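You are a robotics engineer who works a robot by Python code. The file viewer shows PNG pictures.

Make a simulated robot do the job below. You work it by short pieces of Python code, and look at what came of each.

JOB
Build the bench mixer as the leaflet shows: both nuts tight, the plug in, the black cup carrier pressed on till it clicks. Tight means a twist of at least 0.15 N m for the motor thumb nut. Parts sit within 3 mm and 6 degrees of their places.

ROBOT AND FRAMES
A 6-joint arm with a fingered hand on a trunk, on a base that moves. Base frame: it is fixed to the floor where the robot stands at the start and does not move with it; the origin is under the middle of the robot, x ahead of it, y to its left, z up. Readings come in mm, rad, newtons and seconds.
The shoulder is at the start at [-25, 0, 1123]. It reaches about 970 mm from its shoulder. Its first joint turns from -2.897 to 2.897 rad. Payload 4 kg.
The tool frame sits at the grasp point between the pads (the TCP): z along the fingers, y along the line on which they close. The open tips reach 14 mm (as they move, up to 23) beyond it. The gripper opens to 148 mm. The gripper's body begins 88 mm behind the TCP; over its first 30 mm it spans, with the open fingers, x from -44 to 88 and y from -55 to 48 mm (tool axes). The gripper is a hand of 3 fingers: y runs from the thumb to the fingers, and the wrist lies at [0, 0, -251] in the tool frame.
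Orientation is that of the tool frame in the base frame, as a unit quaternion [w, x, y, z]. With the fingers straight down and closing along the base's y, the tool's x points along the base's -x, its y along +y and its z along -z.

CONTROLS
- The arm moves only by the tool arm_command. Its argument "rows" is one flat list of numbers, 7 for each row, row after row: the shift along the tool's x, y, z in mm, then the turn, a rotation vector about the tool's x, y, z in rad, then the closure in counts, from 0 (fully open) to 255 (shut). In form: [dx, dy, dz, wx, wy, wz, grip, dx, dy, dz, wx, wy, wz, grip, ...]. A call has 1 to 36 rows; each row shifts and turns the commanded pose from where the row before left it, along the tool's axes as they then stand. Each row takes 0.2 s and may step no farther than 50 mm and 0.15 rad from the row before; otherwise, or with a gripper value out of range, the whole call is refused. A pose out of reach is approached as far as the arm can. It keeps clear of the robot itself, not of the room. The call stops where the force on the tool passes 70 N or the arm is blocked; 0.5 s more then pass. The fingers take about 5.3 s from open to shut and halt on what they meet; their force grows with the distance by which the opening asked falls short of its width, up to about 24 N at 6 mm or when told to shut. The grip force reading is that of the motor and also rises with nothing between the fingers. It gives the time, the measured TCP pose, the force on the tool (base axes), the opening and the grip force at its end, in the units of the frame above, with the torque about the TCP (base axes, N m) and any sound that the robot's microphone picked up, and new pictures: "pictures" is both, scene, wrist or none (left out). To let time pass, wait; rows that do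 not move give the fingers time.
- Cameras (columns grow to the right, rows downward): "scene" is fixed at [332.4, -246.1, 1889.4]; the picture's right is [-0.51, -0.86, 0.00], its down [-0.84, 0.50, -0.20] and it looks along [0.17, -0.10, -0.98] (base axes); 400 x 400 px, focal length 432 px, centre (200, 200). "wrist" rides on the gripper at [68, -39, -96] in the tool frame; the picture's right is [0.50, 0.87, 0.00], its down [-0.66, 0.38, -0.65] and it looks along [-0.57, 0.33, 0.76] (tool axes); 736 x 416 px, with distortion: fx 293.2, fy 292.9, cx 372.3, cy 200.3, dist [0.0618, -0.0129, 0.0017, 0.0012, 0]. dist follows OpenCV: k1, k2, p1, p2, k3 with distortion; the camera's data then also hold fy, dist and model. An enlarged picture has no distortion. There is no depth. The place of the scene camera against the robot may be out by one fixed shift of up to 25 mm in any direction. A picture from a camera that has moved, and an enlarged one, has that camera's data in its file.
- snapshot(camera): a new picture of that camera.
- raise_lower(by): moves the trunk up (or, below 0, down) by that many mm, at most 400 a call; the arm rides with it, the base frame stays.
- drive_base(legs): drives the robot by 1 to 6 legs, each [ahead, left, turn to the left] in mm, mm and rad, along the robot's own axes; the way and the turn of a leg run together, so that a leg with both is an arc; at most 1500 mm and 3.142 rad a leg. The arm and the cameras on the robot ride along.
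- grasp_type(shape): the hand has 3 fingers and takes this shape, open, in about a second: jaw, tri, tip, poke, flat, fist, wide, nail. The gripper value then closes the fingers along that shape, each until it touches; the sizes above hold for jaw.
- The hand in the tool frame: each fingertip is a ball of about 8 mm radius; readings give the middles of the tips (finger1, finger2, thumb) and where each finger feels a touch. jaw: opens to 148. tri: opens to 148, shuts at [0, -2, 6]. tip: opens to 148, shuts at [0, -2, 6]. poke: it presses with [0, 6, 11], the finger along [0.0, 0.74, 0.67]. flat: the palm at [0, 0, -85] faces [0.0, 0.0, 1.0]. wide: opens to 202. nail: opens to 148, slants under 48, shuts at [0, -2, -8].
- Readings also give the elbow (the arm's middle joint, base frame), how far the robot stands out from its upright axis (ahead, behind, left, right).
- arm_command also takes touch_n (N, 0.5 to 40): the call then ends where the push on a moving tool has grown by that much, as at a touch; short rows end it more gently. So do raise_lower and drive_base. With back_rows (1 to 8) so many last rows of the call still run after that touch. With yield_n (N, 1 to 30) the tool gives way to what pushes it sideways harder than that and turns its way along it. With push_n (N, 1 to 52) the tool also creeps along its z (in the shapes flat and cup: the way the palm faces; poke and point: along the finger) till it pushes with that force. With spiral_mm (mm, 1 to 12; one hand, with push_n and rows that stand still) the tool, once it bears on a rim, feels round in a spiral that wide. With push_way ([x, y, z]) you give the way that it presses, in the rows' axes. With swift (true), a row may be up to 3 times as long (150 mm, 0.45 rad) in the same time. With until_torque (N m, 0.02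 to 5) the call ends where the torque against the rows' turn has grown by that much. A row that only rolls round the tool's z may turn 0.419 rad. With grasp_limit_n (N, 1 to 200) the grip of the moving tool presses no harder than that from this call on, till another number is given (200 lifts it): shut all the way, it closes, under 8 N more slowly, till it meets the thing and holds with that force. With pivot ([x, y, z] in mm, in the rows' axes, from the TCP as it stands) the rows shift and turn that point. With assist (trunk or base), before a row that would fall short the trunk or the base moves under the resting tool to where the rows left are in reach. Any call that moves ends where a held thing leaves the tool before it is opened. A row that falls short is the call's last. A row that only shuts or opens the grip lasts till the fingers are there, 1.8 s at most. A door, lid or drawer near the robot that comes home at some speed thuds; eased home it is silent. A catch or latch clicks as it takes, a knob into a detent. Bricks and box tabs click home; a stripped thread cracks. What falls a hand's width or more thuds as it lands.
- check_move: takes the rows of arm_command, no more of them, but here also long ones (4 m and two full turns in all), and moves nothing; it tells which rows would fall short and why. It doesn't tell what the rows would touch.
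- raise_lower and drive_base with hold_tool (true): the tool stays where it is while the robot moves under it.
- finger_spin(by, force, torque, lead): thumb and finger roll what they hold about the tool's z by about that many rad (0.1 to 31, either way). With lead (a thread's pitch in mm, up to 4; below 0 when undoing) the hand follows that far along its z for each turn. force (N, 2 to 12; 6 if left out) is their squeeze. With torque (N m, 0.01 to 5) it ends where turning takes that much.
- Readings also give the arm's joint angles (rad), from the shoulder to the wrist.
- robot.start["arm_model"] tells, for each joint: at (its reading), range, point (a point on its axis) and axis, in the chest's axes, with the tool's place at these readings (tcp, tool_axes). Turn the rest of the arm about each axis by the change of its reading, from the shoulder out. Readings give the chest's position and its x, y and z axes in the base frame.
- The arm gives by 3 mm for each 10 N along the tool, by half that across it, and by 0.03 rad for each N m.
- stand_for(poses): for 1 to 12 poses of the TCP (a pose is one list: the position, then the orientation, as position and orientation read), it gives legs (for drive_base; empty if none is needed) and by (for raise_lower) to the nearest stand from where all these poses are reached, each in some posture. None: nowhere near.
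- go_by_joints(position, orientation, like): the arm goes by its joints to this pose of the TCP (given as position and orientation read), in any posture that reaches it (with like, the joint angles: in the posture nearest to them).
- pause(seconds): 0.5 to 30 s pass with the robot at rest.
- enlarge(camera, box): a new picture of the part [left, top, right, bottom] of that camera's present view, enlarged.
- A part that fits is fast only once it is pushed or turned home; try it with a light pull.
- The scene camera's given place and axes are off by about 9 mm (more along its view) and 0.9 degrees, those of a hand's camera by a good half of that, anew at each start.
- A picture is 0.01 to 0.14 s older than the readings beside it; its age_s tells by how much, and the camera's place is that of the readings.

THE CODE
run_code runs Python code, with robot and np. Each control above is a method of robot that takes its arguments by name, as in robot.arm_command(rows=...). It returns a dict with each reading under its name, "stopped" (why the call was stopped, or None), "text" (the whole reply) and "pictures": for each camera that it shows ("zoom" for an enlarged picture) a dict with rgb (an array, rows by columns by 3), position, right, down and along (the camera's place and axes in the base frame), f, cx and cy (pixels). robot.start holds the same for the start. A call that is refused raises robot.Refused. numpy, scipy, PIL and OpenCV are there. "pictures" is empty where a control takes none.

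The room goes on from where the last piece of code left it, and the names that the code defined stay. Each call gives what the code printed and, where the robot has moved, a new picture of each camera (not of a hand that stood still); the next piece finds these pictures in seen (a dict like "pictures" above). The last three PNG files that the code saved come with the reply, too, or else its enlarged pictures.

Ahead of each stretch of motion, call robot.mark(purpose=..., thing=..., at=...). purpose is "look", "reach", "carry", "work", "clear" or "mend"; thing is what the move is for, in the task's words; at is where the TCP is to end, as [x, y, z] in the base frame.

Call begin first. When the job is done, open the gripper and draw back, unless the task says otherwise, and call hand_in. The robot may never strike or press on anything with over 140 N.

Request:
begin()

```text
The code runs in /workdir/runs/start0.
time_s: 0.0
position: [345.8, 17.4, 1211.4]
orientation: [0.0, -0.001, 1.0, 0.0]
wrist_force: [-0.8, -0.6, 0.1]
torque: [0.03, 0.03, -0.01]
gripper_width: 148.0
grasp_force: 0.2
shape: jaw
fingertips: [[71.4, 41.0, 6.5], [-70.2, 41.2, 6.2], [-0.3, -81.9, 5.8]]
joint angles: [-0.056, -0.169, 0.0, 1.819, -0.007, 1.358, -1.515]
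elbow: [2.0, -2.9, 1497.5]
trunk travel left (down, up): [-273.0, 44.0]
robot x, y, heading: [-2.3, 2.6, 0.001]
stands out: [428.0, 279.0, 361.0, 260.0]
chest position: [-53.7, -0.5, 1127.0]
chest axes: [[0.9909, 0.0, -0.1343], [0.0, 1.0, 0.0], [0.1343, 0.0, 0.9909]]
at 0 s; pictures: scene, wrist
```

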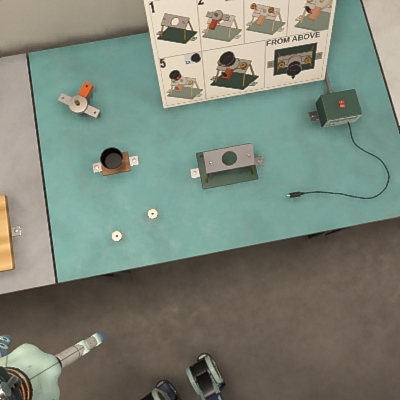

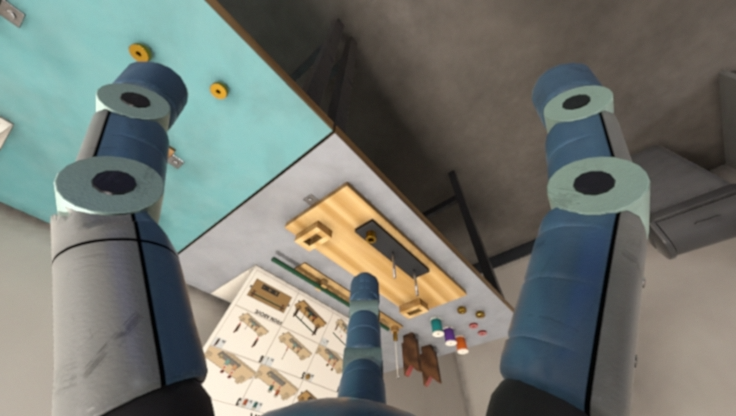

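```python
from PIL import Image
import json
def save(p,name):
    Image.fromarray(np.asarray(p['rgb']).astype('uint8')).save(name)
def zoom(cam,box,name):
    r=robot.enlarge(camera=cam,box=box)
    p=r['pictures']['zoom']; save(p,name); return p
z1=zoom('scene',[140,0,340,120],'z1.png')
print({k:v for k,v in z1.items() if k!='rgb'}, z1['rgb'].shape)
print(robot.start['arm_model'])
print(robot.start.keys())
for c in robot.start['pictures']:
    print({k:v for k,v in robot.start['pictures'][c].items() if k!='rgb'})
```

```text
{'position': array([ 332.4, -246.1, 1889.4]), 'right': array([-0.5128, -0.8585,  0.    ]), 'down': array([-0.8418,  0.5028, -0.1964]), 'along': array([ 0.1686, -0.1007, -0.9805]), 'f': 863.3, 'cx': 120.0, 'cy': 400.0, 'age_s': 0.054} (400, 400, 3)
{'at': [-0.05515, -0.17017, 0.0, 1.81916, -0.00768, 1.35769, -1.51442], 'range': [[-2.86234, 2.86234], [-1.46608, 2.05949], [0.0, 0.0], [0.03491, 2.56563], [-2.86234, 2.86234], [-2.00713, 2.00713], [-3.00197, 3.00197]], 'point': [[30.0, 0.0, -167.5], [30.0, 0.0, 0.0], [11.0, -1.0, 110.7], [4.1, -1.4, 375.4], [117.2, 4.8, 404.7], [351.1, 17.8, 386.3], [360.5, 17.8, 317.0]], 'axis': [[0.0, 0.0, -1.0], [-0.0552, 0.9985, 0.0], [0.0, 0.0, 0.0], [-0.0552, 0.9985, 0.0], [0.9954, 0.055, -0.0782], [-0.0558, 0.9984, -0.0076], [0.1346, 0.0, -0.9909]], 'slides': [False, False, False, False, False, False, False], 'tcp': [384.8, 17.7, 137.9], 'tool_axes': [[-0.9909, 0.0, -0.1346], [0.0, 1.0, 0.0], [0.1346, 0.0, -0.9909]]}
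dict_keys(['stopped', 'text', 'time_s', 'position', 'orientation', 'wrist_force', 'torque', 'gripper_width', 'grasp_force', 'shape', 'fingertips', 'joint angles', 'elbow', 'trunk travel left (down, up)', 'robot x, y, heading', 'stands out', 'chest position', 'chest axes', 'pictures', 'arm_model'])
{'position': array([ 332.4, -246.1, 1889.4]), 'right': array([-0.5128, -0.8585,  0.    ]), 'down': array([-0.8418,  0.5028, -0.1964]), 'along': array([ 0.1686, -0.1007, -0.9805]), 'f': 431.7, 'cx': 200.0, 'cy': 200.0, 'age_s': 0.054}
{'position': array([ 278.6,  -22.2, 1308.8]), 'right': array([-4.991e-01,  8.665e-01, -2.000e-04]), 'down': array([0.6557, 0.3778, 0.6538]), 'along': array([ 0.5665,  0.3262, -0.7567]), 'f': 293.2, 'cx': 372.3, 'cy': 200.3, 'fy': 292.9, 'dist': array([ 0.0618, -0.0129,  0.0017,  0.0012,  0.    ]), 'model': 'radial', 'age_s': 0.032}
at 0 s; pictures: z1.png
```

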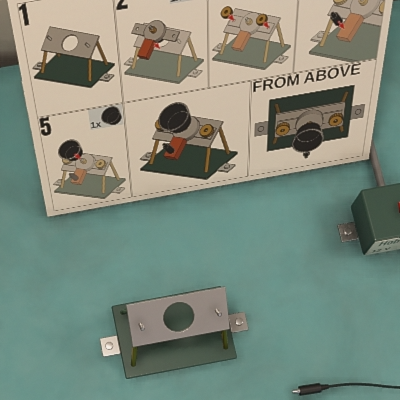

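```python
def big(cam,box,name,s=900):
    p=robot.enlarge(camera=cam,box=box)['pictures']['zoom']
    im=Image.fromarray(np.asarray(p['rgb']).astype('uint8'))
    k=s/max(im.size)
    im.resize((int(im.size[0]*k),int(im.size[1]*k)),Image.BICUBIC).save(name)
    return p
a=big('scene',[145,-5,240,90],'a.png')
b=big('scene',[240,0,335,95],'b.png')
c=big('scene',[160,40,270,110],'c.png')
```

```text
Traceback (most recent call last):
  File "code2", line 8, in <module>
    a=big('scene',[145,-5,240,90],'a.png')
  File "code2", line 3, in big
    p=robot.enlarge(camera=cam,box=box)['pictures']['zoom']
      ~~~~~~~~~~~~~^^^^^^^^^^^^^^^^^^^^
Refused: -5 is not a number from 0 to 400
at 0 s; pictures: none, as the robot has not moved
```

```python
a=big('scene',[150,0,245,55],'a.png',1100)
b=big('scene',[240,0,335,55],'b.png',1100)
c=big('scene',[160,40,265,105],'c.png',1100)
```

```text
at 0 s; pictures: a.png, b.png, c.png
```

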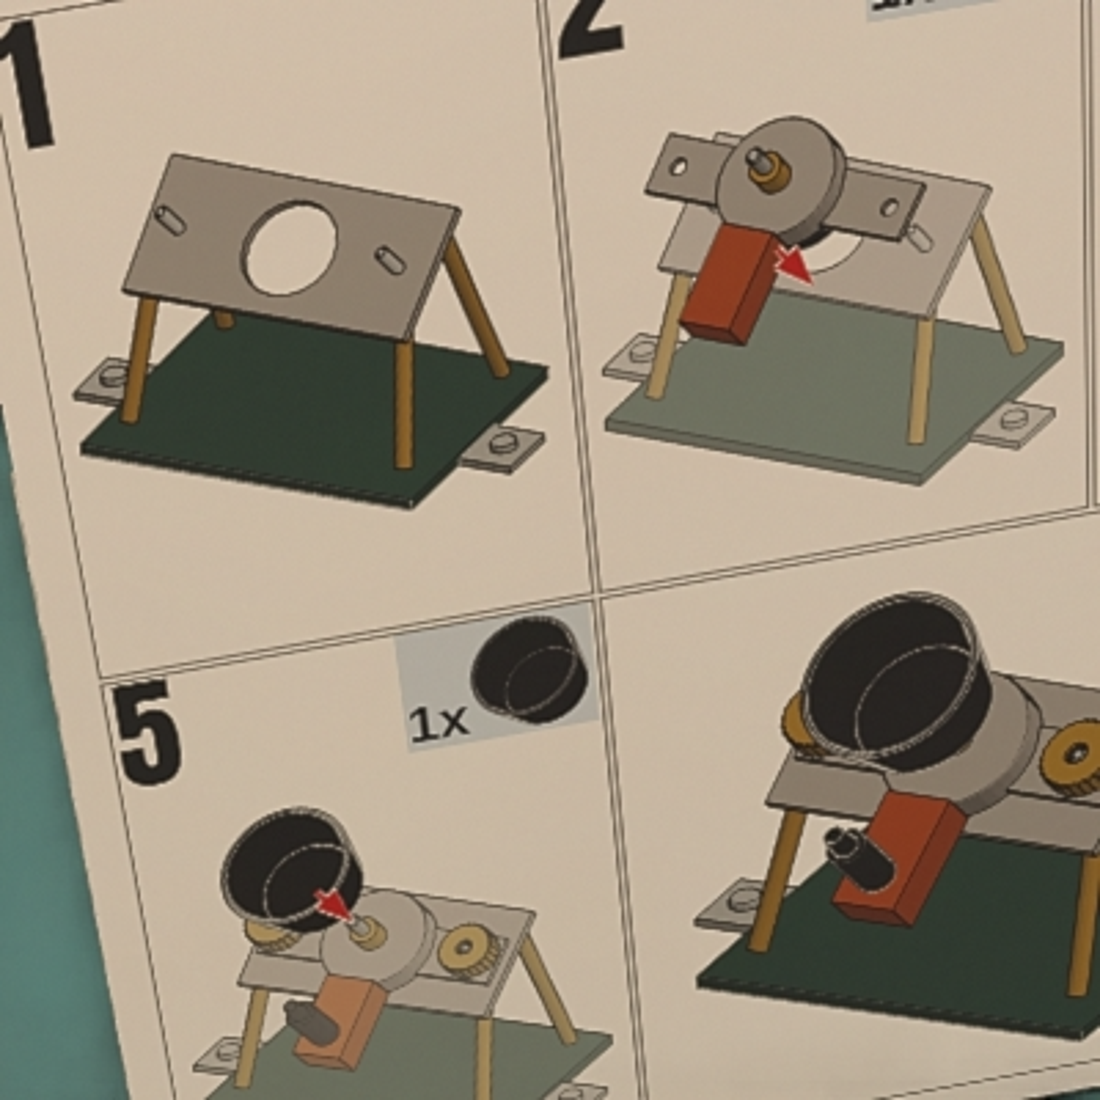

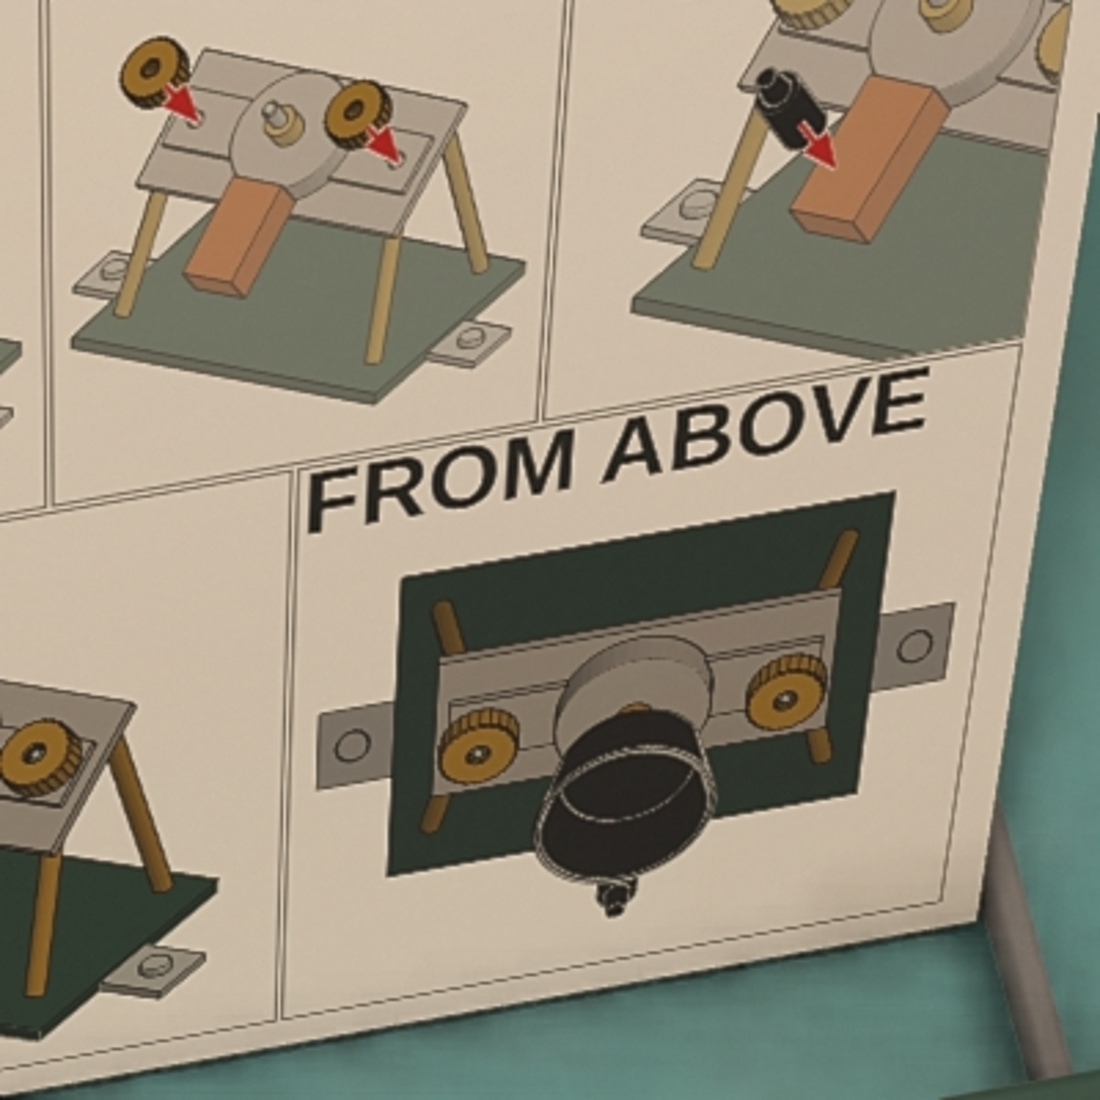

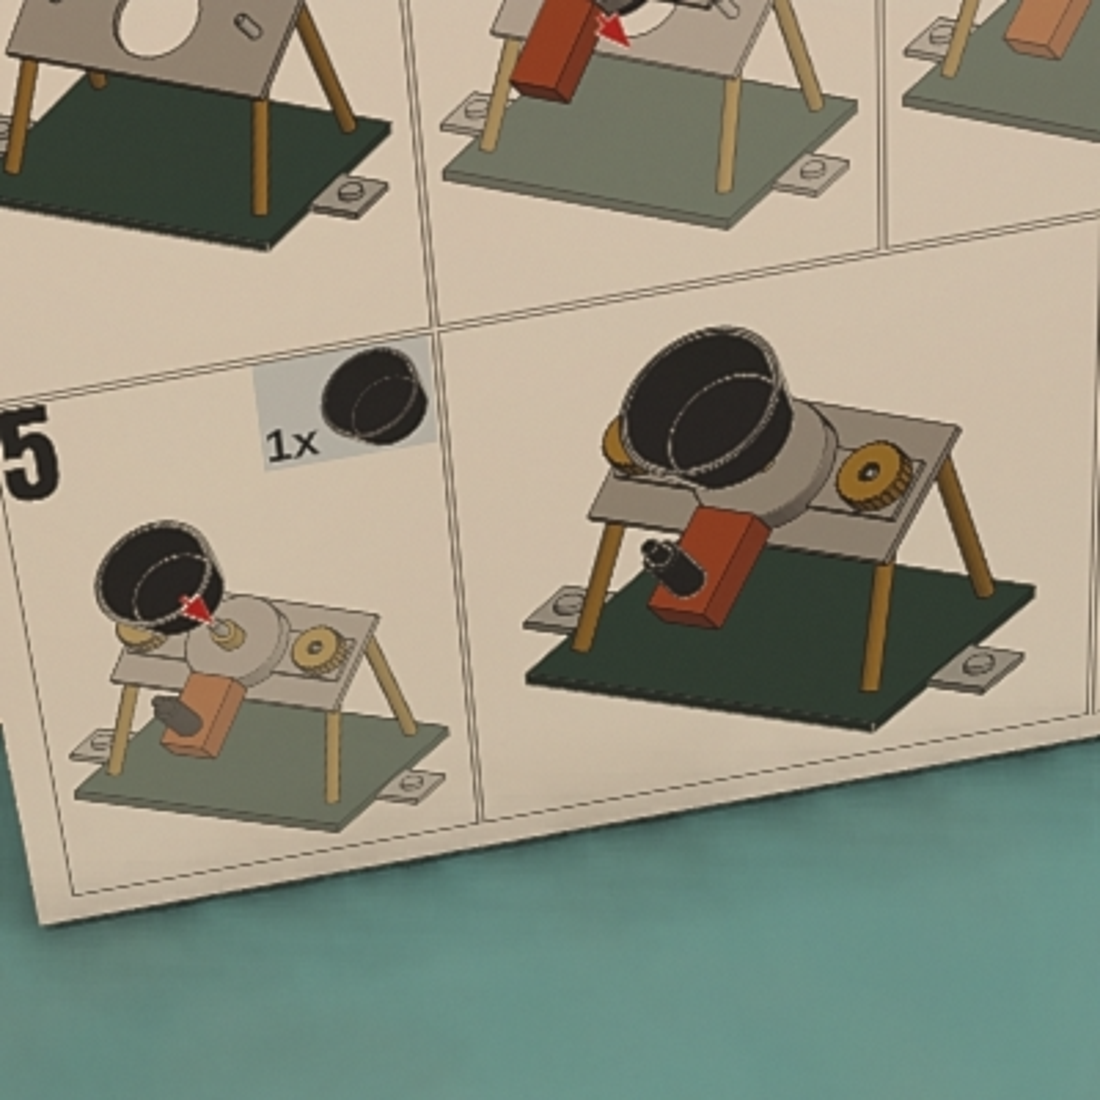

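```python
zm=big('scene',[50,70,116,136],'a.png',1000)
zc=big('scene',[85,130,151,196],'b.png',1000)
zs=big('scene',[188,125,268,205],'c.png',1000)
```

```text
at 0 s; pictures: a.png, b.png, c.png
```

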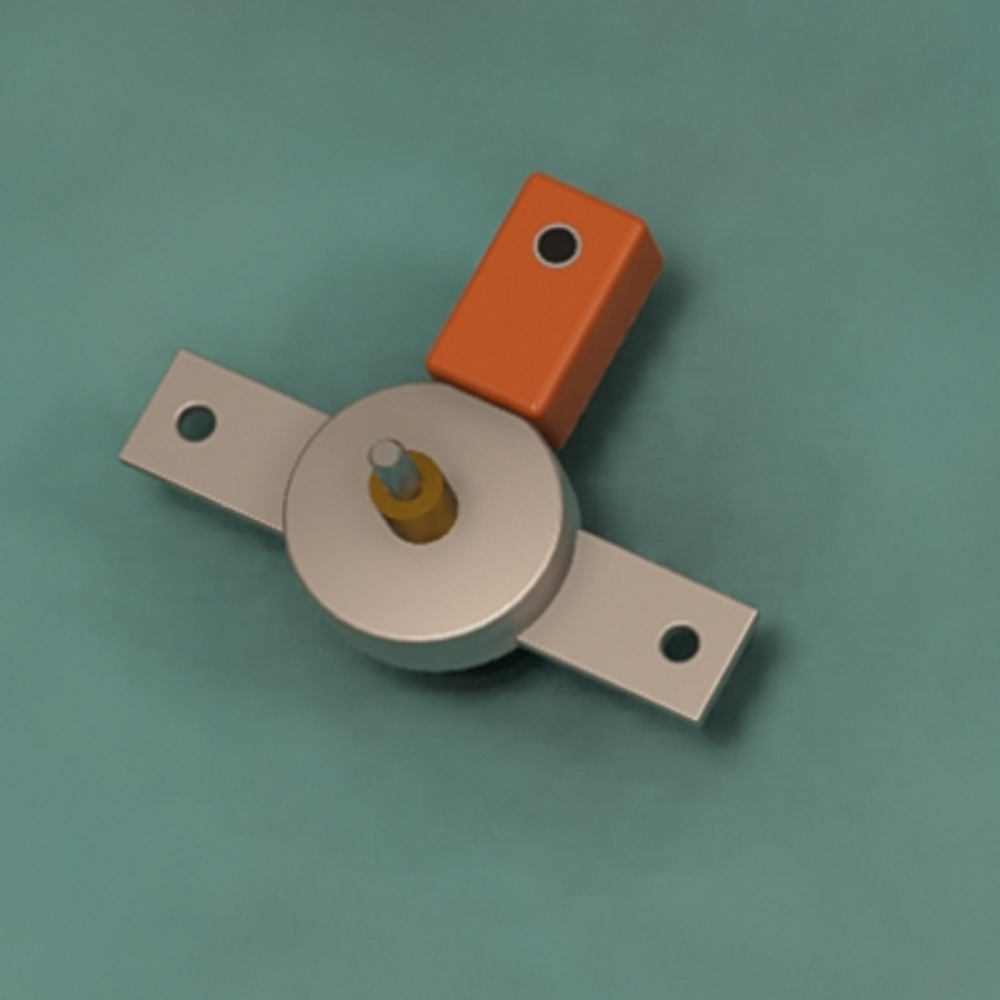

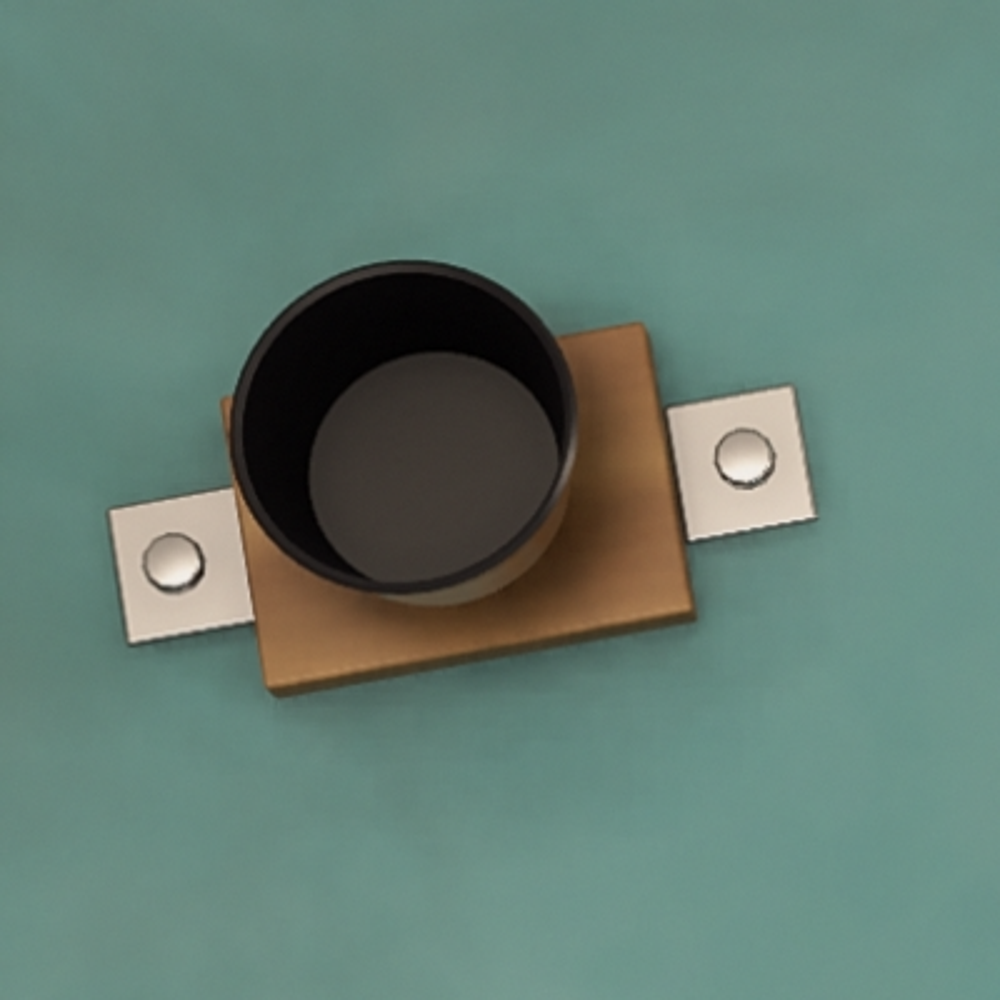

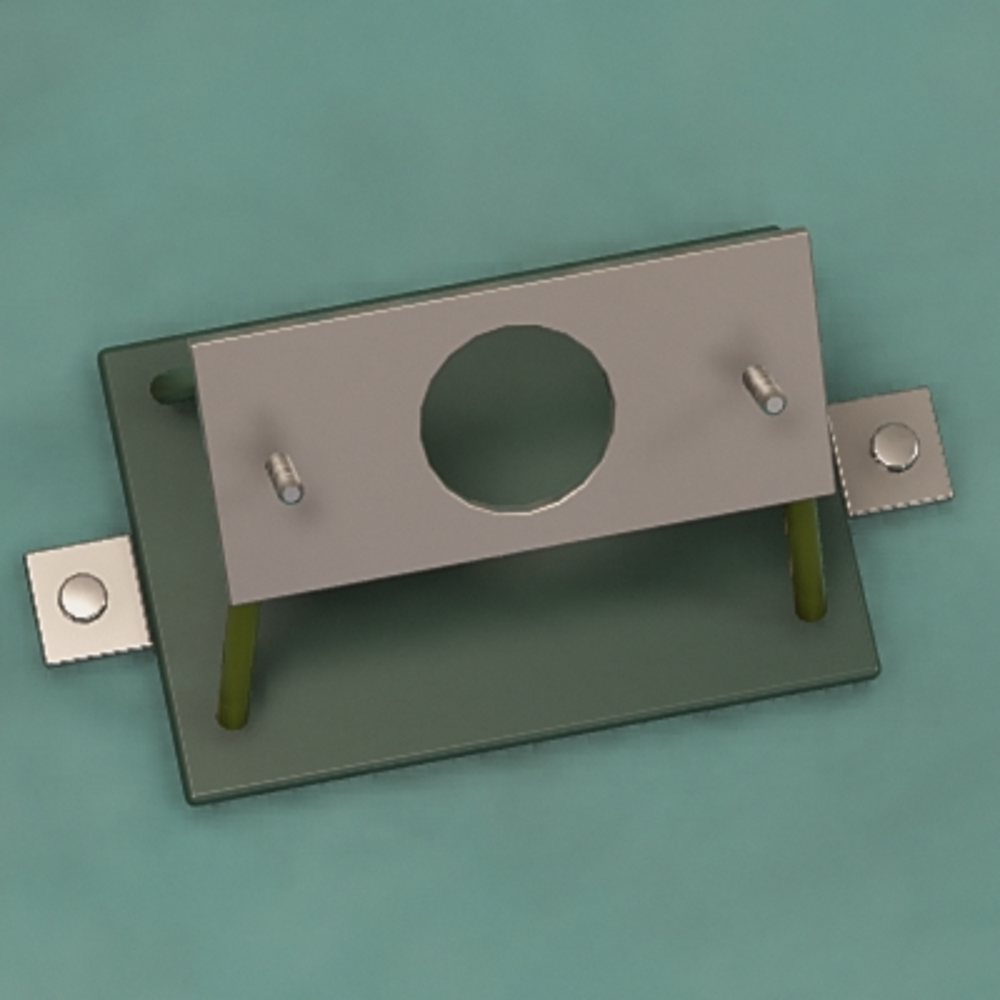

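```python
zn=big('scene',[102,192,168,258],'a.png',1000)
zp=big('scene',[275,162,341,228],'b.png',1000)
zb=big('scene',[280,80,400,200],'c.png',1000)
```

```text
at 0 s; pictures: a.png, b.png, c.png
```

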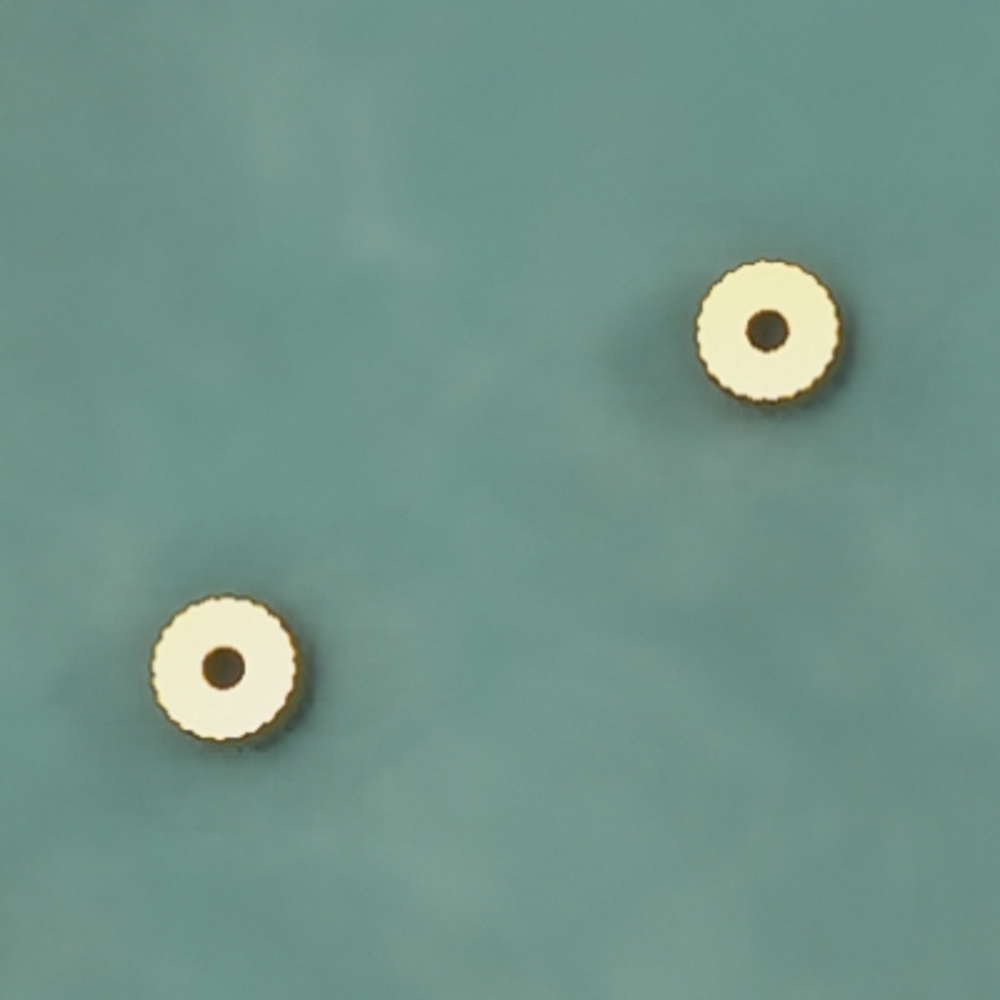

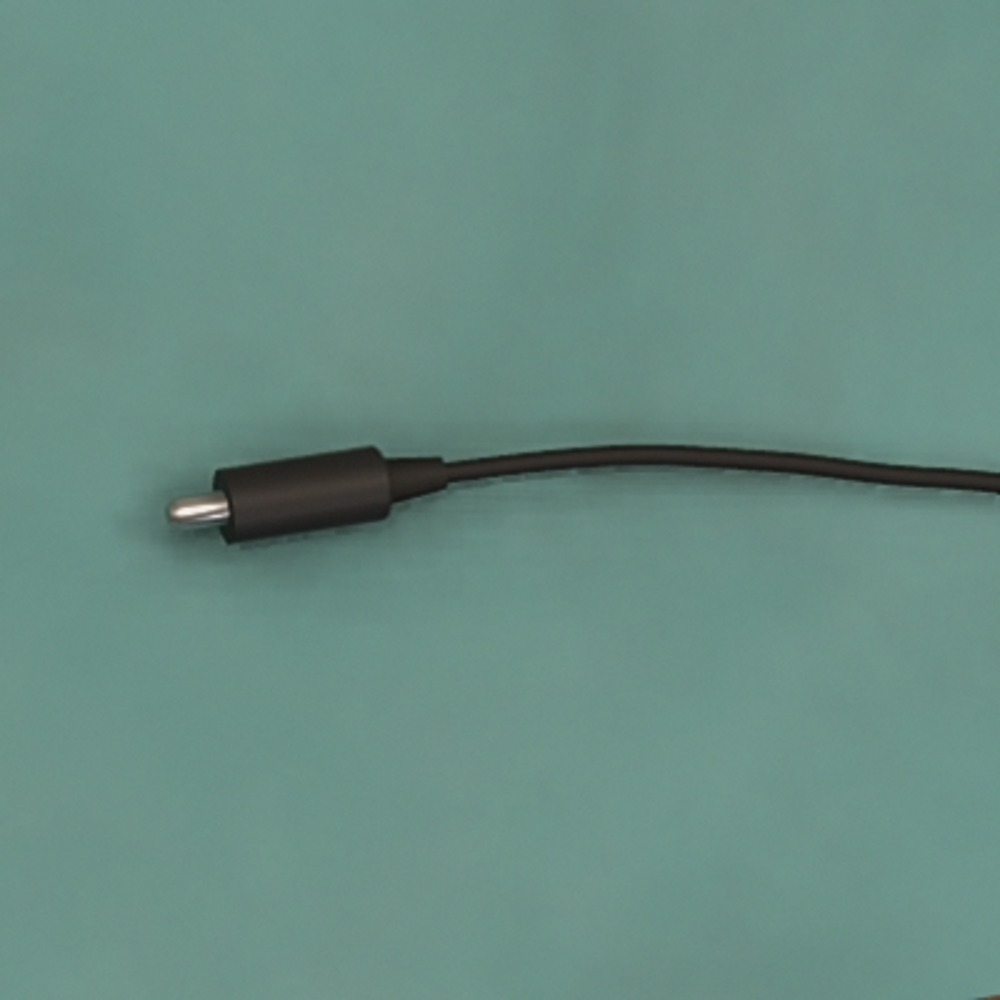

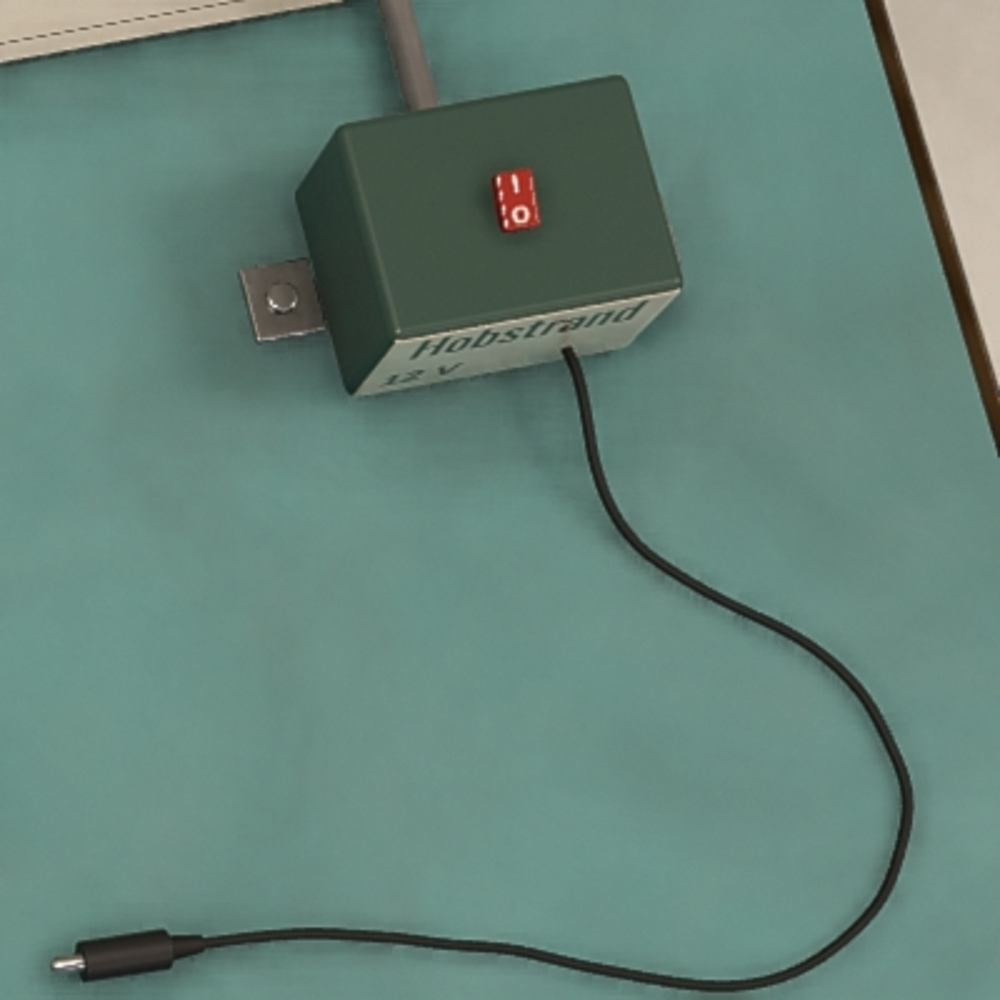

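```python
import cv2
from scipy.spatial.transform import Rotation as Ro
np.set_printoptions(precision=3,suppress=True,linewidth=150)
def ray(p,u,v,s=None):
    # s: size of displayed picture's long side
    if s is not None:
        k=max(p['rgb'].shape[:2])/s; u=u*k; v=v*k
        # displayed continuous coords -> picture continuous coords
    f=p['f']; fy=p.get('fy',f)
    if 'dist' in p and p['dist'] is not None:
        K=np.array([[f,0,p['cx']],[0,fy,p['cy']],[0,0,1.]])
        x,y=cv2.undistortPoints(np.array([[[u,v]]],float),K,np.array(p['dist']))[0,0]
    else:
        x=(u-p['cx'])/f; y=(v-p['cy'])/fy
    d=np.array(p['right'])*x+np.array(p['down'])*y+np.array(p['along'])
    return np.array(p['position'],float), d/np.linalg.norm(d)
def atz(r,z):
    o,d=r; return o+d*(z-o[2])/d[2]
def tri(*rs):
    A=np.zeros((3,3)); b=np.zeros(3)
    for o,d in rs:
        M=np.eye(3)-np.outer(d,d); A+=M; b+=M@o
    x=np.linalg.solve(A,b)
    return x,[float(np.linalg.norm(np.cross(x-o,d))) for o,d in rs]
def proj(p,X,s=None):
    d=np.array(X,float)-p['position']
    x=d@p['right']/(d@p['along']); y=d@p['down']/(d@p['along'])
    if 'dist' in p and p['dist'] is not None:
        k1,k2,p1,p2,k3=p['dist']; r2=x*x+y*y; g=1+k1*r2+k2*r2*r2+k3*r2**3
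        x,y=x*g+2*p1*x*y+p2*(r2+2*x*x), y*g+p1*(r2+2*y*y)+2*p2*x*y
    u=p['f']*x+p['cx']; v=p.get('fy',p['f'])*y+p['cy']
    if s is not None:
        k=s/max(p['rgb'].shape[:2]); u*=k; v*=k
    return np.array([u,v])
wn=big('wrist',[110,10,250,130],'a.png',1000)
print({k:v for k,v in wn.items() if k!='rgb'}, wn['rgb'].shape)
w0=robot.start['pictures']['wrist']; s0=robot.start['pictures']['scene']
print(tri(ray(w0,139,52),ray(zn,768,330,1000)))
print(tri(ray(w0,219,91),ray(zn,223,668,1000)))
wl=big('wrist',[0,0,200,200],'b.png',1000)
```

```text
{'position': array([ 278.6,  -22.2, 1308.8]), 'right': array([-0.499,  0.867, -0.   ]), 'down': array([0.656, 0.378, 0.654]), 'along': array([ 0.567,  0.326, -0.757]), 'f': 1038.1, 'cx': 1026.5, 'cy': 657.1, 'age_s': 0.032} (416, 736, 3)
(array([ 537.07 , -236.609,  867.157]), [0.4614305707140823, 0.46143057071405463])
(array([ 534.735, -136.038,  869.396]), [0.8590107457004367, 0.8590107457004903])
at 0 s; pictures: a.png, b.png
```

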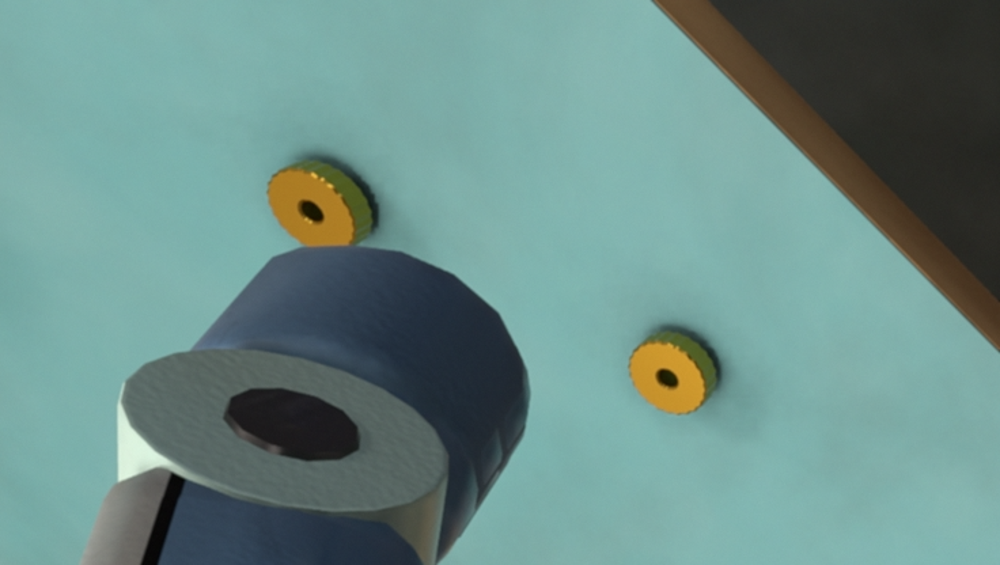

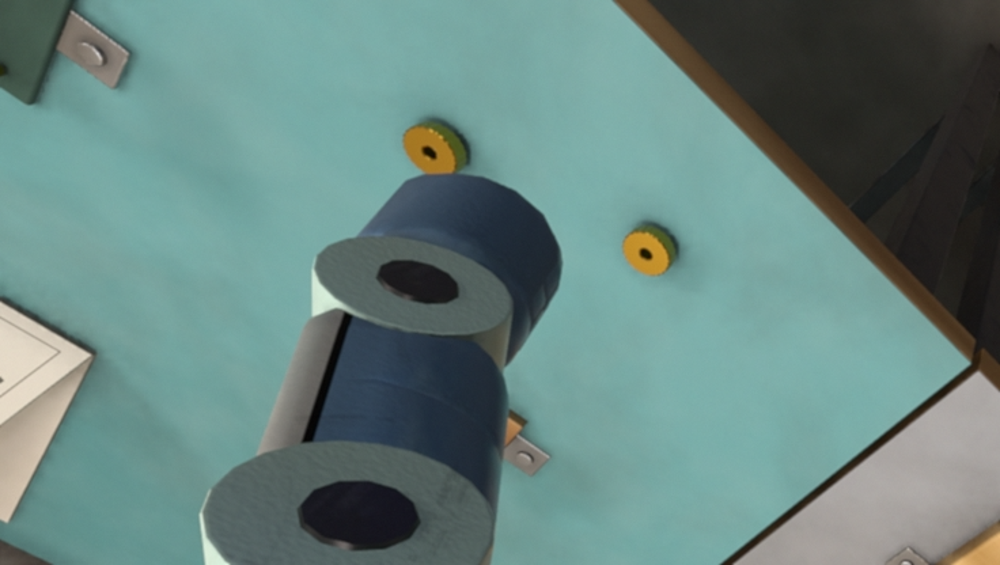

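```python
print(tri(ray(wn,311,211,1000),ray(zn,768,330,1000)))
print(tri(ray(wn,667,378,1000),ray(zn,223,668,1000)))
print('stand bolt L',tri(ray(wl,90,55,1000),ray(zs,83,597,1000)))
print('cup bolt L',tri(ray(wl,525,458,1000),ray(zc,173,561,1000)))
print('table corner',tri(ray(wl,976,368,1000),ray(s0,56.5,283)))
print('leaflet corner',tri(ray(wl,95,354,1000),ray(z1,48,216)))
ZT=860
for n,(u,v) in dict(tabFL=(56.5,283),tabFR=(400,217),tabBL=(29,53),leafL=(164,108),leafR=(325,80)).items(): print(n,atz(ray(s0,u,v),ZT))
for n,(u,v) in dict(boltL=(83,597),boltR=(895,446),FL=(190,797),FR=(880,668),BL=(100,355),BR=(778,227)).items(): print(n,atz(ray(zs,u,v,1000),ZT+5))
for n,(u,v) in dict(hL=(196,423),hR=(680,643),c=(423,512),sock=(557,245)).items(): print(n,atz(ray(zm,u,v,1000),ZT+25))
for n,(u,v) in dict(tip=(167,513),b0=(222,507),b1=(385,482),b2=(447,473)).items(): print(n,atz(ray(zp,u,v,1000),ZT+6))
for n,(u,v) in dict(bL=(173,561),bR=(745,457)).items(): print(n,atz(ray(zc,u,v,1000),ZT+5))
for n,(u,v) in dict(a=(696,330),b=(840,330)).items(): print(n,atz(ray(zn,u,v,1000),ZT+8))
for n,(u,v) in dict(sL=(278,463),sR=(756,375),sLt=(291,493),sRt=(775,404)).items(): print(n,atz(ray(zs,u,v,1000),ZT+80))
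print(robot.start['text'])
```

```text
(array([ 537.239, -236.092,  869.926]), [0.4311024361255683, 0.4311024361256226])
(array([ 534.21 , -136.287,  872.412]), [0.9600695089496941, 0.9600695089498222])
stand bolt L (array([ 573.816, -375.675,  862.132]), [0.7056012394781106, 0.7056012394782147])
cup bolt L (array([ 710.074, -175.785,  863.229]), [0.9963289928004992, 0.9963289928004746])
table corner (array([510.746,  37.533, 867.918]), [1.4428074908187334, 1.4428074908187727])
leaflet corner (array([ 758.626, -396.637,  861.651]), [2.080525116310531, 2.080525116310577])
tabFL [511.55   38.319 860.   ]
tabFR [ 226.024 -744.668  860.   ]
tabBL [1074.2   -169.316  860.   ]
leafL [ 760.941 -395.535  860.   ]
leafR [ 614.917 -789.808  860.   ]
boltL [ 573.753 -374.95   865.   ]
boltR [ 518.076 -528.147  865.   ]
FL [ 528.501 -372.295  865.   ]
FR [ 481.484 -501.449  865.   ]
BL [ 614.56  -403.102  865.   ]
BR [ 568.222 -532.425  865.   ]
hL [ 902.87  -189.117  885.   ]
hR [ 828.108 -239.295  885.   ]
c [ 869.875 -213.893  885.   ]
sock [ 900.32  -254.837  885.   ]
tip [ 410.302 -535.352  866.   ]
b0 [ 406.614 -543.439  866.   ]
b1 [ 396.661 -568.075  866.   ]
b2 [ 392.802 -577.41   866.   ]
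bL [ 710.065 -175.099  865.   ]
bR [ 677.8   -263.301  865.   ]
a [ 543.12  -226.554  868.   ]
b [ 531.433 -246.12   868.   ]
sL [ 559.554 -409.009  940.   ]
sR [ 528.964 -492.873  940.   ]
sLt [ 553.473 -408.108  940.   ]
sRt [ 522.495 -492.919  940.   ]
time_s: 0.0
position: [345.8, 17.4, 1211.4]
orientation: [0.0, -0.001, 1.0, 0.0]
wrist_force: [-0.8, -0.6, 0.1]
torque: [0.03, 0.03, -0.01]
gripper_width: 148.0
grasp_force: 0.2
shape: jaw
fingertips: [[71.4, 41.0, 6.5], [-70.2, 41.2, 6.2], [-0.3, -81.9, 5.8]]
joint angles: [-0.056, -0.169, 0.0, 1.819, -0.007, 1.358, -1.515]
elbow: [2.0, -2.9, 1497.5]
trunk travel left (down, up): [-273.0, 44.0]
robot x, y, heading: [-2.3, 2.6, 0.001]
stands out: [428.0, 279.0, 361.0, 260.0]
chest position: [-53.7, -0.5, 1127.0]
chest axes: [[0.9909, 0.0, -0.1343], [0.0, 1.0, 0.0], [0.1343, 0.0, 0.9909]]
at 0 s; pictures: none, as the robot has not moved
```

```python
from scipy.optimize import least_squares
AM=robot.start['arm_model']
def fk_chest(q):
    R=np.eye(3); t=np.zeros(3)
    for i in range(7):
        a=np.array(AM['axis'][i]); 
        if np.linalg.norm(a)<.5: continue
        a=a/np.linalg.norm(a); p=np.array(AM['point'][i])
        Ri=Ro.from_rotvec(a*(q[i]-AM['at'][i])).as_matrix()
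        t=t+R@(p-Ri@p); R=R@Ri
    return R@np.array(AM['tcp'])+t, R@np.array(AM['tool_axes']).T
LO=np.array([r[0] for r in AM['range']]); HI=np.array([r[1] for r in AM['range']])
IDX=[0,1,3,4,5,6]
def ik(P,R,cp,cR,q0):
    Pc=cR.T@(P-cp); Rc=cR.T@R
    def f(x):
        q=np.zeros(7); q[IDX]=x
        p,r=fk_chest(q)
        return np.r_[(p-Pc)/300,Ro.from_matrix(r@Rc.T).as_rotvec()]
    s=least_squares(f,np.array(q0)[IDX],method='lm')
    q=np.zeros(7); q[IDX]=s.x
    return q,float(np.linalg.norm(s.fun)*300)
def q2R(q): return Ro.from_quat([q[1],q[2],q[3],q[0]]).as_matrix()
def R2q(R):
    x,y,z,w=Ro.from_matrix(R).as_quat(); return [float(w),float(x),float(y),float(z)]
def unit(v): v=np.array(v,float); return v/np.linalg.norm(v)
def Rzy(z,y):
    z=unit(z); y=np.array(y,float); y=unit(y-z*(y@z)); return np.c_[np.cross(y,z),y,z]
def hd(a): a=np.radians(a); return np.array([np.cos(a),np.sin(a),0])
Z=np.array([0,0,1.]); A=hd(-20); L=hd(70)
# plate fit from scene zoom
def platefit():
    obs=[((-1,1),(193,347)),((1,1),(807,233)),((1,-1),(833,494)),((-1,-1),(231,604))]
    def f(x):
        c=x[:3]; yaw,th,a,b,sl=x[3:8]
        A_=hd(yaw); R_=-hd(yaw+90); U=A_*np.cos(th)+Z*np.sin(th); n=np.cross(R_,U)
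        r=[]
        for (i,j),uv in obs: r+=list(proj(zs,c+i*a*R_+j*b*U,1000)-uv)
        r+=list(proj(zs,c,1000)-(517.5,419))
        r+=list(proj(zs,c-45*R_+sl*n,1000)-(291,493)); r+=list(proj(zs,c+45*R_+sl*n,1000)-(775,404))
        r+=list(.3*(proj(zs,c-45*R_,1000)-(278,464))); r+=list(.3*(proj(zs,c+45*R_,1000)-(756,376)))
        return r
    s=least_squares(f,[545,-451,935,-20,.5,55,25,14]); return s.x,s.fun
print(platefit())
th=np.radians(35); n=-A*np.sin(th)+Z*np.cos(th); U=A*np.cos(th)+Z*np.sin(th)
C=np.array([546,-452,932.])
poses={'motor':(np.array([869,-214,895.]),Rzy(-Z,hd(-53.4))),
 'place':(C+15*n,Rzy(-n,-U)),
 'nut1':(np.array([537,-236,868.]),Rzy(-Z,hd(-110))),
 'nut2':(np.array([534,-136,868.]),Rzy(-Z,hd(-110))),
 'cup':(np.array([694,-219,920.]),Rzy(-Z,hd(-110)))}
r=robot.stand_for(poses=[list(map(float,p))+R2q(R) for p,R in poses.values()]); print(r['text'])
cp0=np.array(robot.start['chest position']); cR0=np.array(robot.start['chest axes']).T
def chest_at(x,y,h,dz=0):
    Rz=Ro.from_rotvec([0,0,h]).as_matrix(); return Rz@cp0+[x,y,dz], Rz@cR0
for a,l in [(240,0),(240,-60),(260,-100),(240,60)]:
    b=a*A+l*L; cp,cR=chest_at(b[0],b[1],np.radians(-20))
    print(a,l,b)
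    for k,(p,R) in poses.items():
        print('  ',k,*ik(p,R,cp,cR,[0,0.3,0,1.5,0,1.3,1.5]))
```

```text
(array([ 546.269, -452.944,  930.078,  -20.078,    0.63 ,   57.355,   25.588,   16.195]), array([-0.833, -1.31 , -0.097,  0.502,  1.147, -1.119,  1.711, -0.253, -0.193,  1.237, -0.879,  0.387, -0.774,  0.483,  0.118,  0.018, -0.171,
        0.168]))
legs: [[225.0, -150.0, 0.0]]
by: 0.0
240 0 [225.526 -82.085   0.   ]
   motor [-0.144  0.971  0.     0.903 -0.021  1.134  0.735] 2.681981010781995e-13
   place [ 0.681  0.344  0.     2.24   4.848 -0.446 -2.258] 3.432415134951469e-13
   nut1 [0.103 0.38  0.    2.278 0.04  0.35  1.431] 3.5335238176020334e-13
   nut2 [-0.166  0.336  0.     2.387 -0.079  0.286  1.811] 5.084013958292311e-13
   cup [-0.064  0.5    0.     1.774 -0.013  0.733  1.644] 2.3401878534718163e-13
240 -60 [ 205.005 -138.466    0.   ]
   motor [-0.231  1.02   0.     0.807 -0.033  1.184  0.825] 1.1310785233790514e-13
   place [ 0.545  0.28   0.     2.349  5.106 -0.391 -2.412] 6.561786508094578e-13
   nut1 [-0.061  0.378  0.     2.282 -0.024  0.347  1.653] 2.0914189524612548e-13
   nut2 [-0.336  0.361  0.     2.341 -0.143  0.316  2.04 ] 3.552333274489441e-13
   cup [-0.182  0.516  0.     1.746 -0.036  0.747  1.777] 2.3162700462819915e-13
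260 -100 [ 210.118 -182.894    0.   ]
   motor [-0.296  0.983  0.     0.887 -0.043  1.143  0.894] 2.2967353307877783e-13
   place [ 0.466  0.22   0.     2.463  5.334 -0.385 -2.583] 4.820309766667688e-13
   nut1 [-0.178  0.359  0.     2.331 -0.076  0.32   1.819] 1.304313453745995e-13
   nut2 [-0.464  0.364  0.     2.35  -0.197  0.313  2.219] 4.5405666500702785e-13
   cup [-0.268  0.497  0.     1.788 -0.054  0.727  1.877] 1.9211594753826322e-13
240 60 [246.047 -25.703   0.   ]
   motor [-0.055  0.947  0.     0.95  -0.008  1.11   0.641] 2.789110041250449e-13
   place [ 0.793  0.418  0.     2.107  4.638 -0.506 -2.127] 4.4069392426616443e-13
   nut1 [0.261 0.398 0.    2.243 0.095 0.372 1.223] 1.9184063811452566e-13
   nut2 [0.015 0.329 0.    2.402 0.007 0.276 1.55 ] 2.1064086607956424e-13
   cup [0.056 0.499 0.    1.775 0.011 0.733 1.507] 5.141266475315476e-13
at 0 s; pictures: scene, wrist
```

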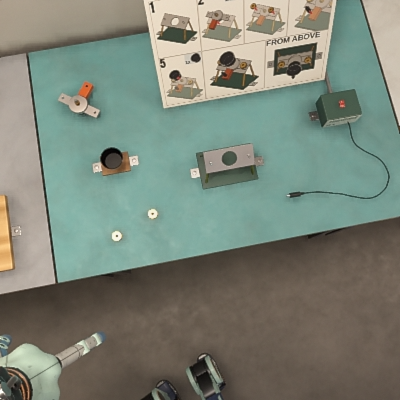

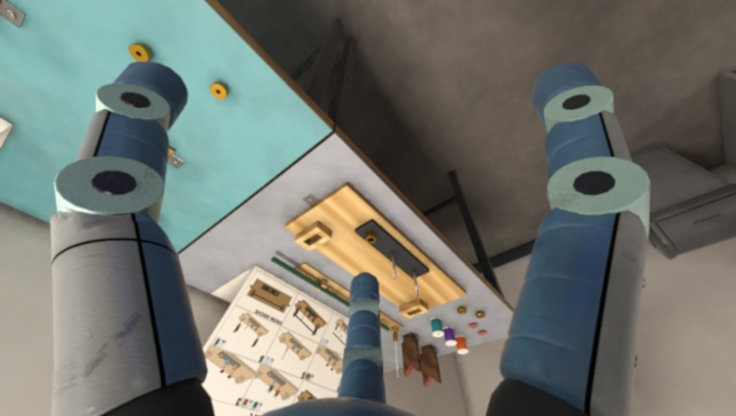

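```python
zf=big('scene',[0,200,260,400],'a.png',900)
wf=big('wrist',[200,0,560,300],'b.png',1100)
for uv in [(205,353),(165,380)]: print(atz(ray(s0,*uv),30))
for uv in [(105,275),(130,269),(308,238),(338,230)]: 
    p=atz(ray(s0,*uv),10); print(p,p@A,p@L)
for uv in [(341,22),(350,38),(452,172)]: 
    p=atz(ray(w0,*uv),0); print(p,p@A,p@L)
```

```text
[  92.147 -126.481   30.   ]
[85.939 66.396 30.   ]
[582.832  79.119  10.   ] 520.6230415321128 273.687800940282
[550.082 -25.322  10.   ] 525.5688423040543 164.34453353631721
[ 268.758 -756.953   10.   ] 511.44344044689984 -619.3820570349844
[ 230.648 -889.221   10.   ] 520.8698208807753 -756.70862036023
[537.235 -11.887   0.   ] 508.9018262500316 172.57515691915933
[567.631  42.038   0.   ] 519.0208918462164 233.6436145564446
[866.972 814.552  -0.   ] 536.0939131078284 1061.9505396896543
at 0 s; pictures: a.png, b.png
```

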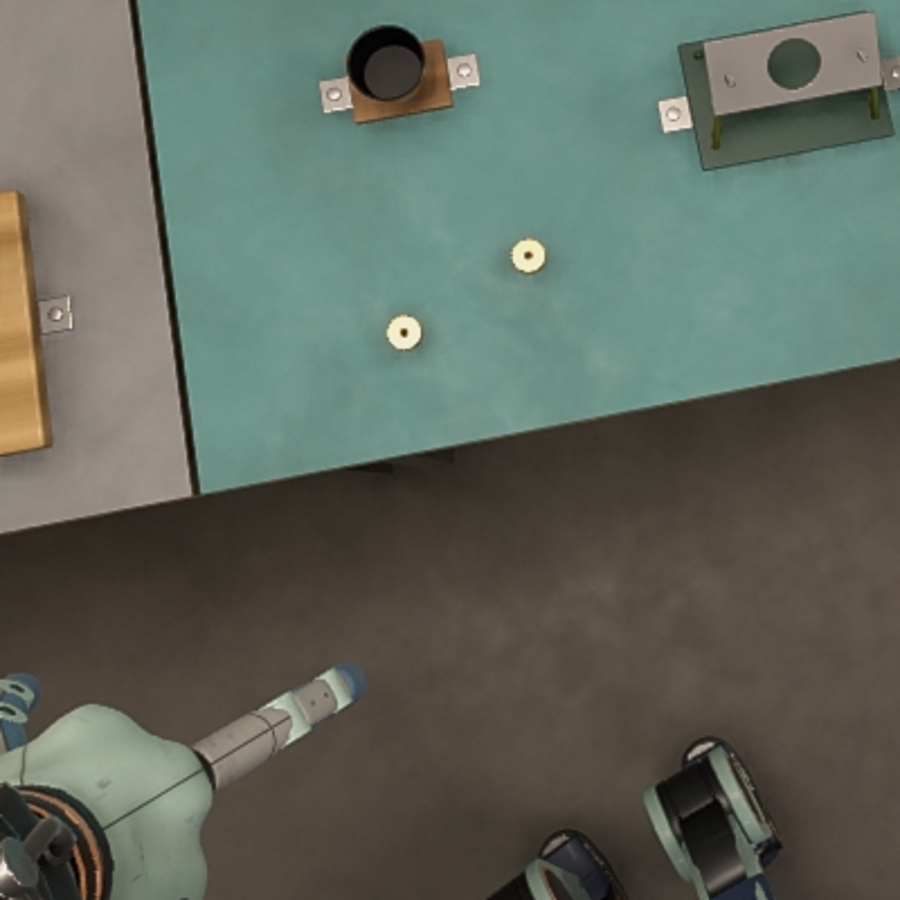

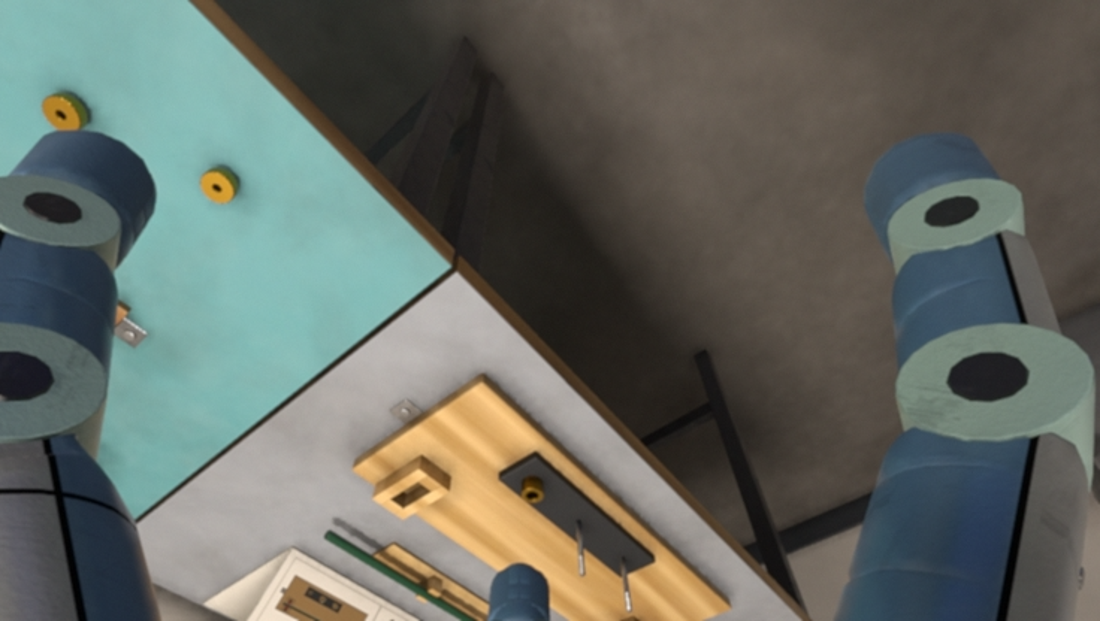

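```python
LOG=[]
def note(r,show=True):
    global last
    last=r; LOG.append(r)
    if show: print(r['text'])
    return r
robot.mark(purpose='reach',thing='motor',at=[565,-160,1211])
note(robot.drive_base(legs=[[240,-45,-0.349]]));
```

```text
time_s: 2.2
position: [570.6, -186.6, 1213.1]
orientation: [0.0, 0.171, 0.985, 0.001]
wrist_force: [-0.6, 0.4, 0.8]
torque: [-0.01, -0.01, -0.02]
gripper_width: 148.0
grasp_force: 0.0
shape: jaw
fingertips: [[71.4, 41.0, 6.5], [-70.2, 41.2, 6.2], [-0.3, -81.9, 5.8]]
joint angles: [-0.056, -0.169, 0.0, 1.819, -0.007, 1.358, -1.515]
elbow: [236.9, -86.6, 1499.5]
trunk travel left (down, up): [-273.0, 44.0]
robot x, y, heading: [237.8, -86.9, -0.346]
stands out: [428.0, 279.0, 361.0, 260.0]
chest position: [188.3, -68.4, 1127.9]
chest axes: [[0.9329, -0.3341, -0.1348], [0.3372, 0.9414, 0.0001], [0.1269, -0.0455, 0.9909]]
at 2 s; pictures: scene, wrist
```

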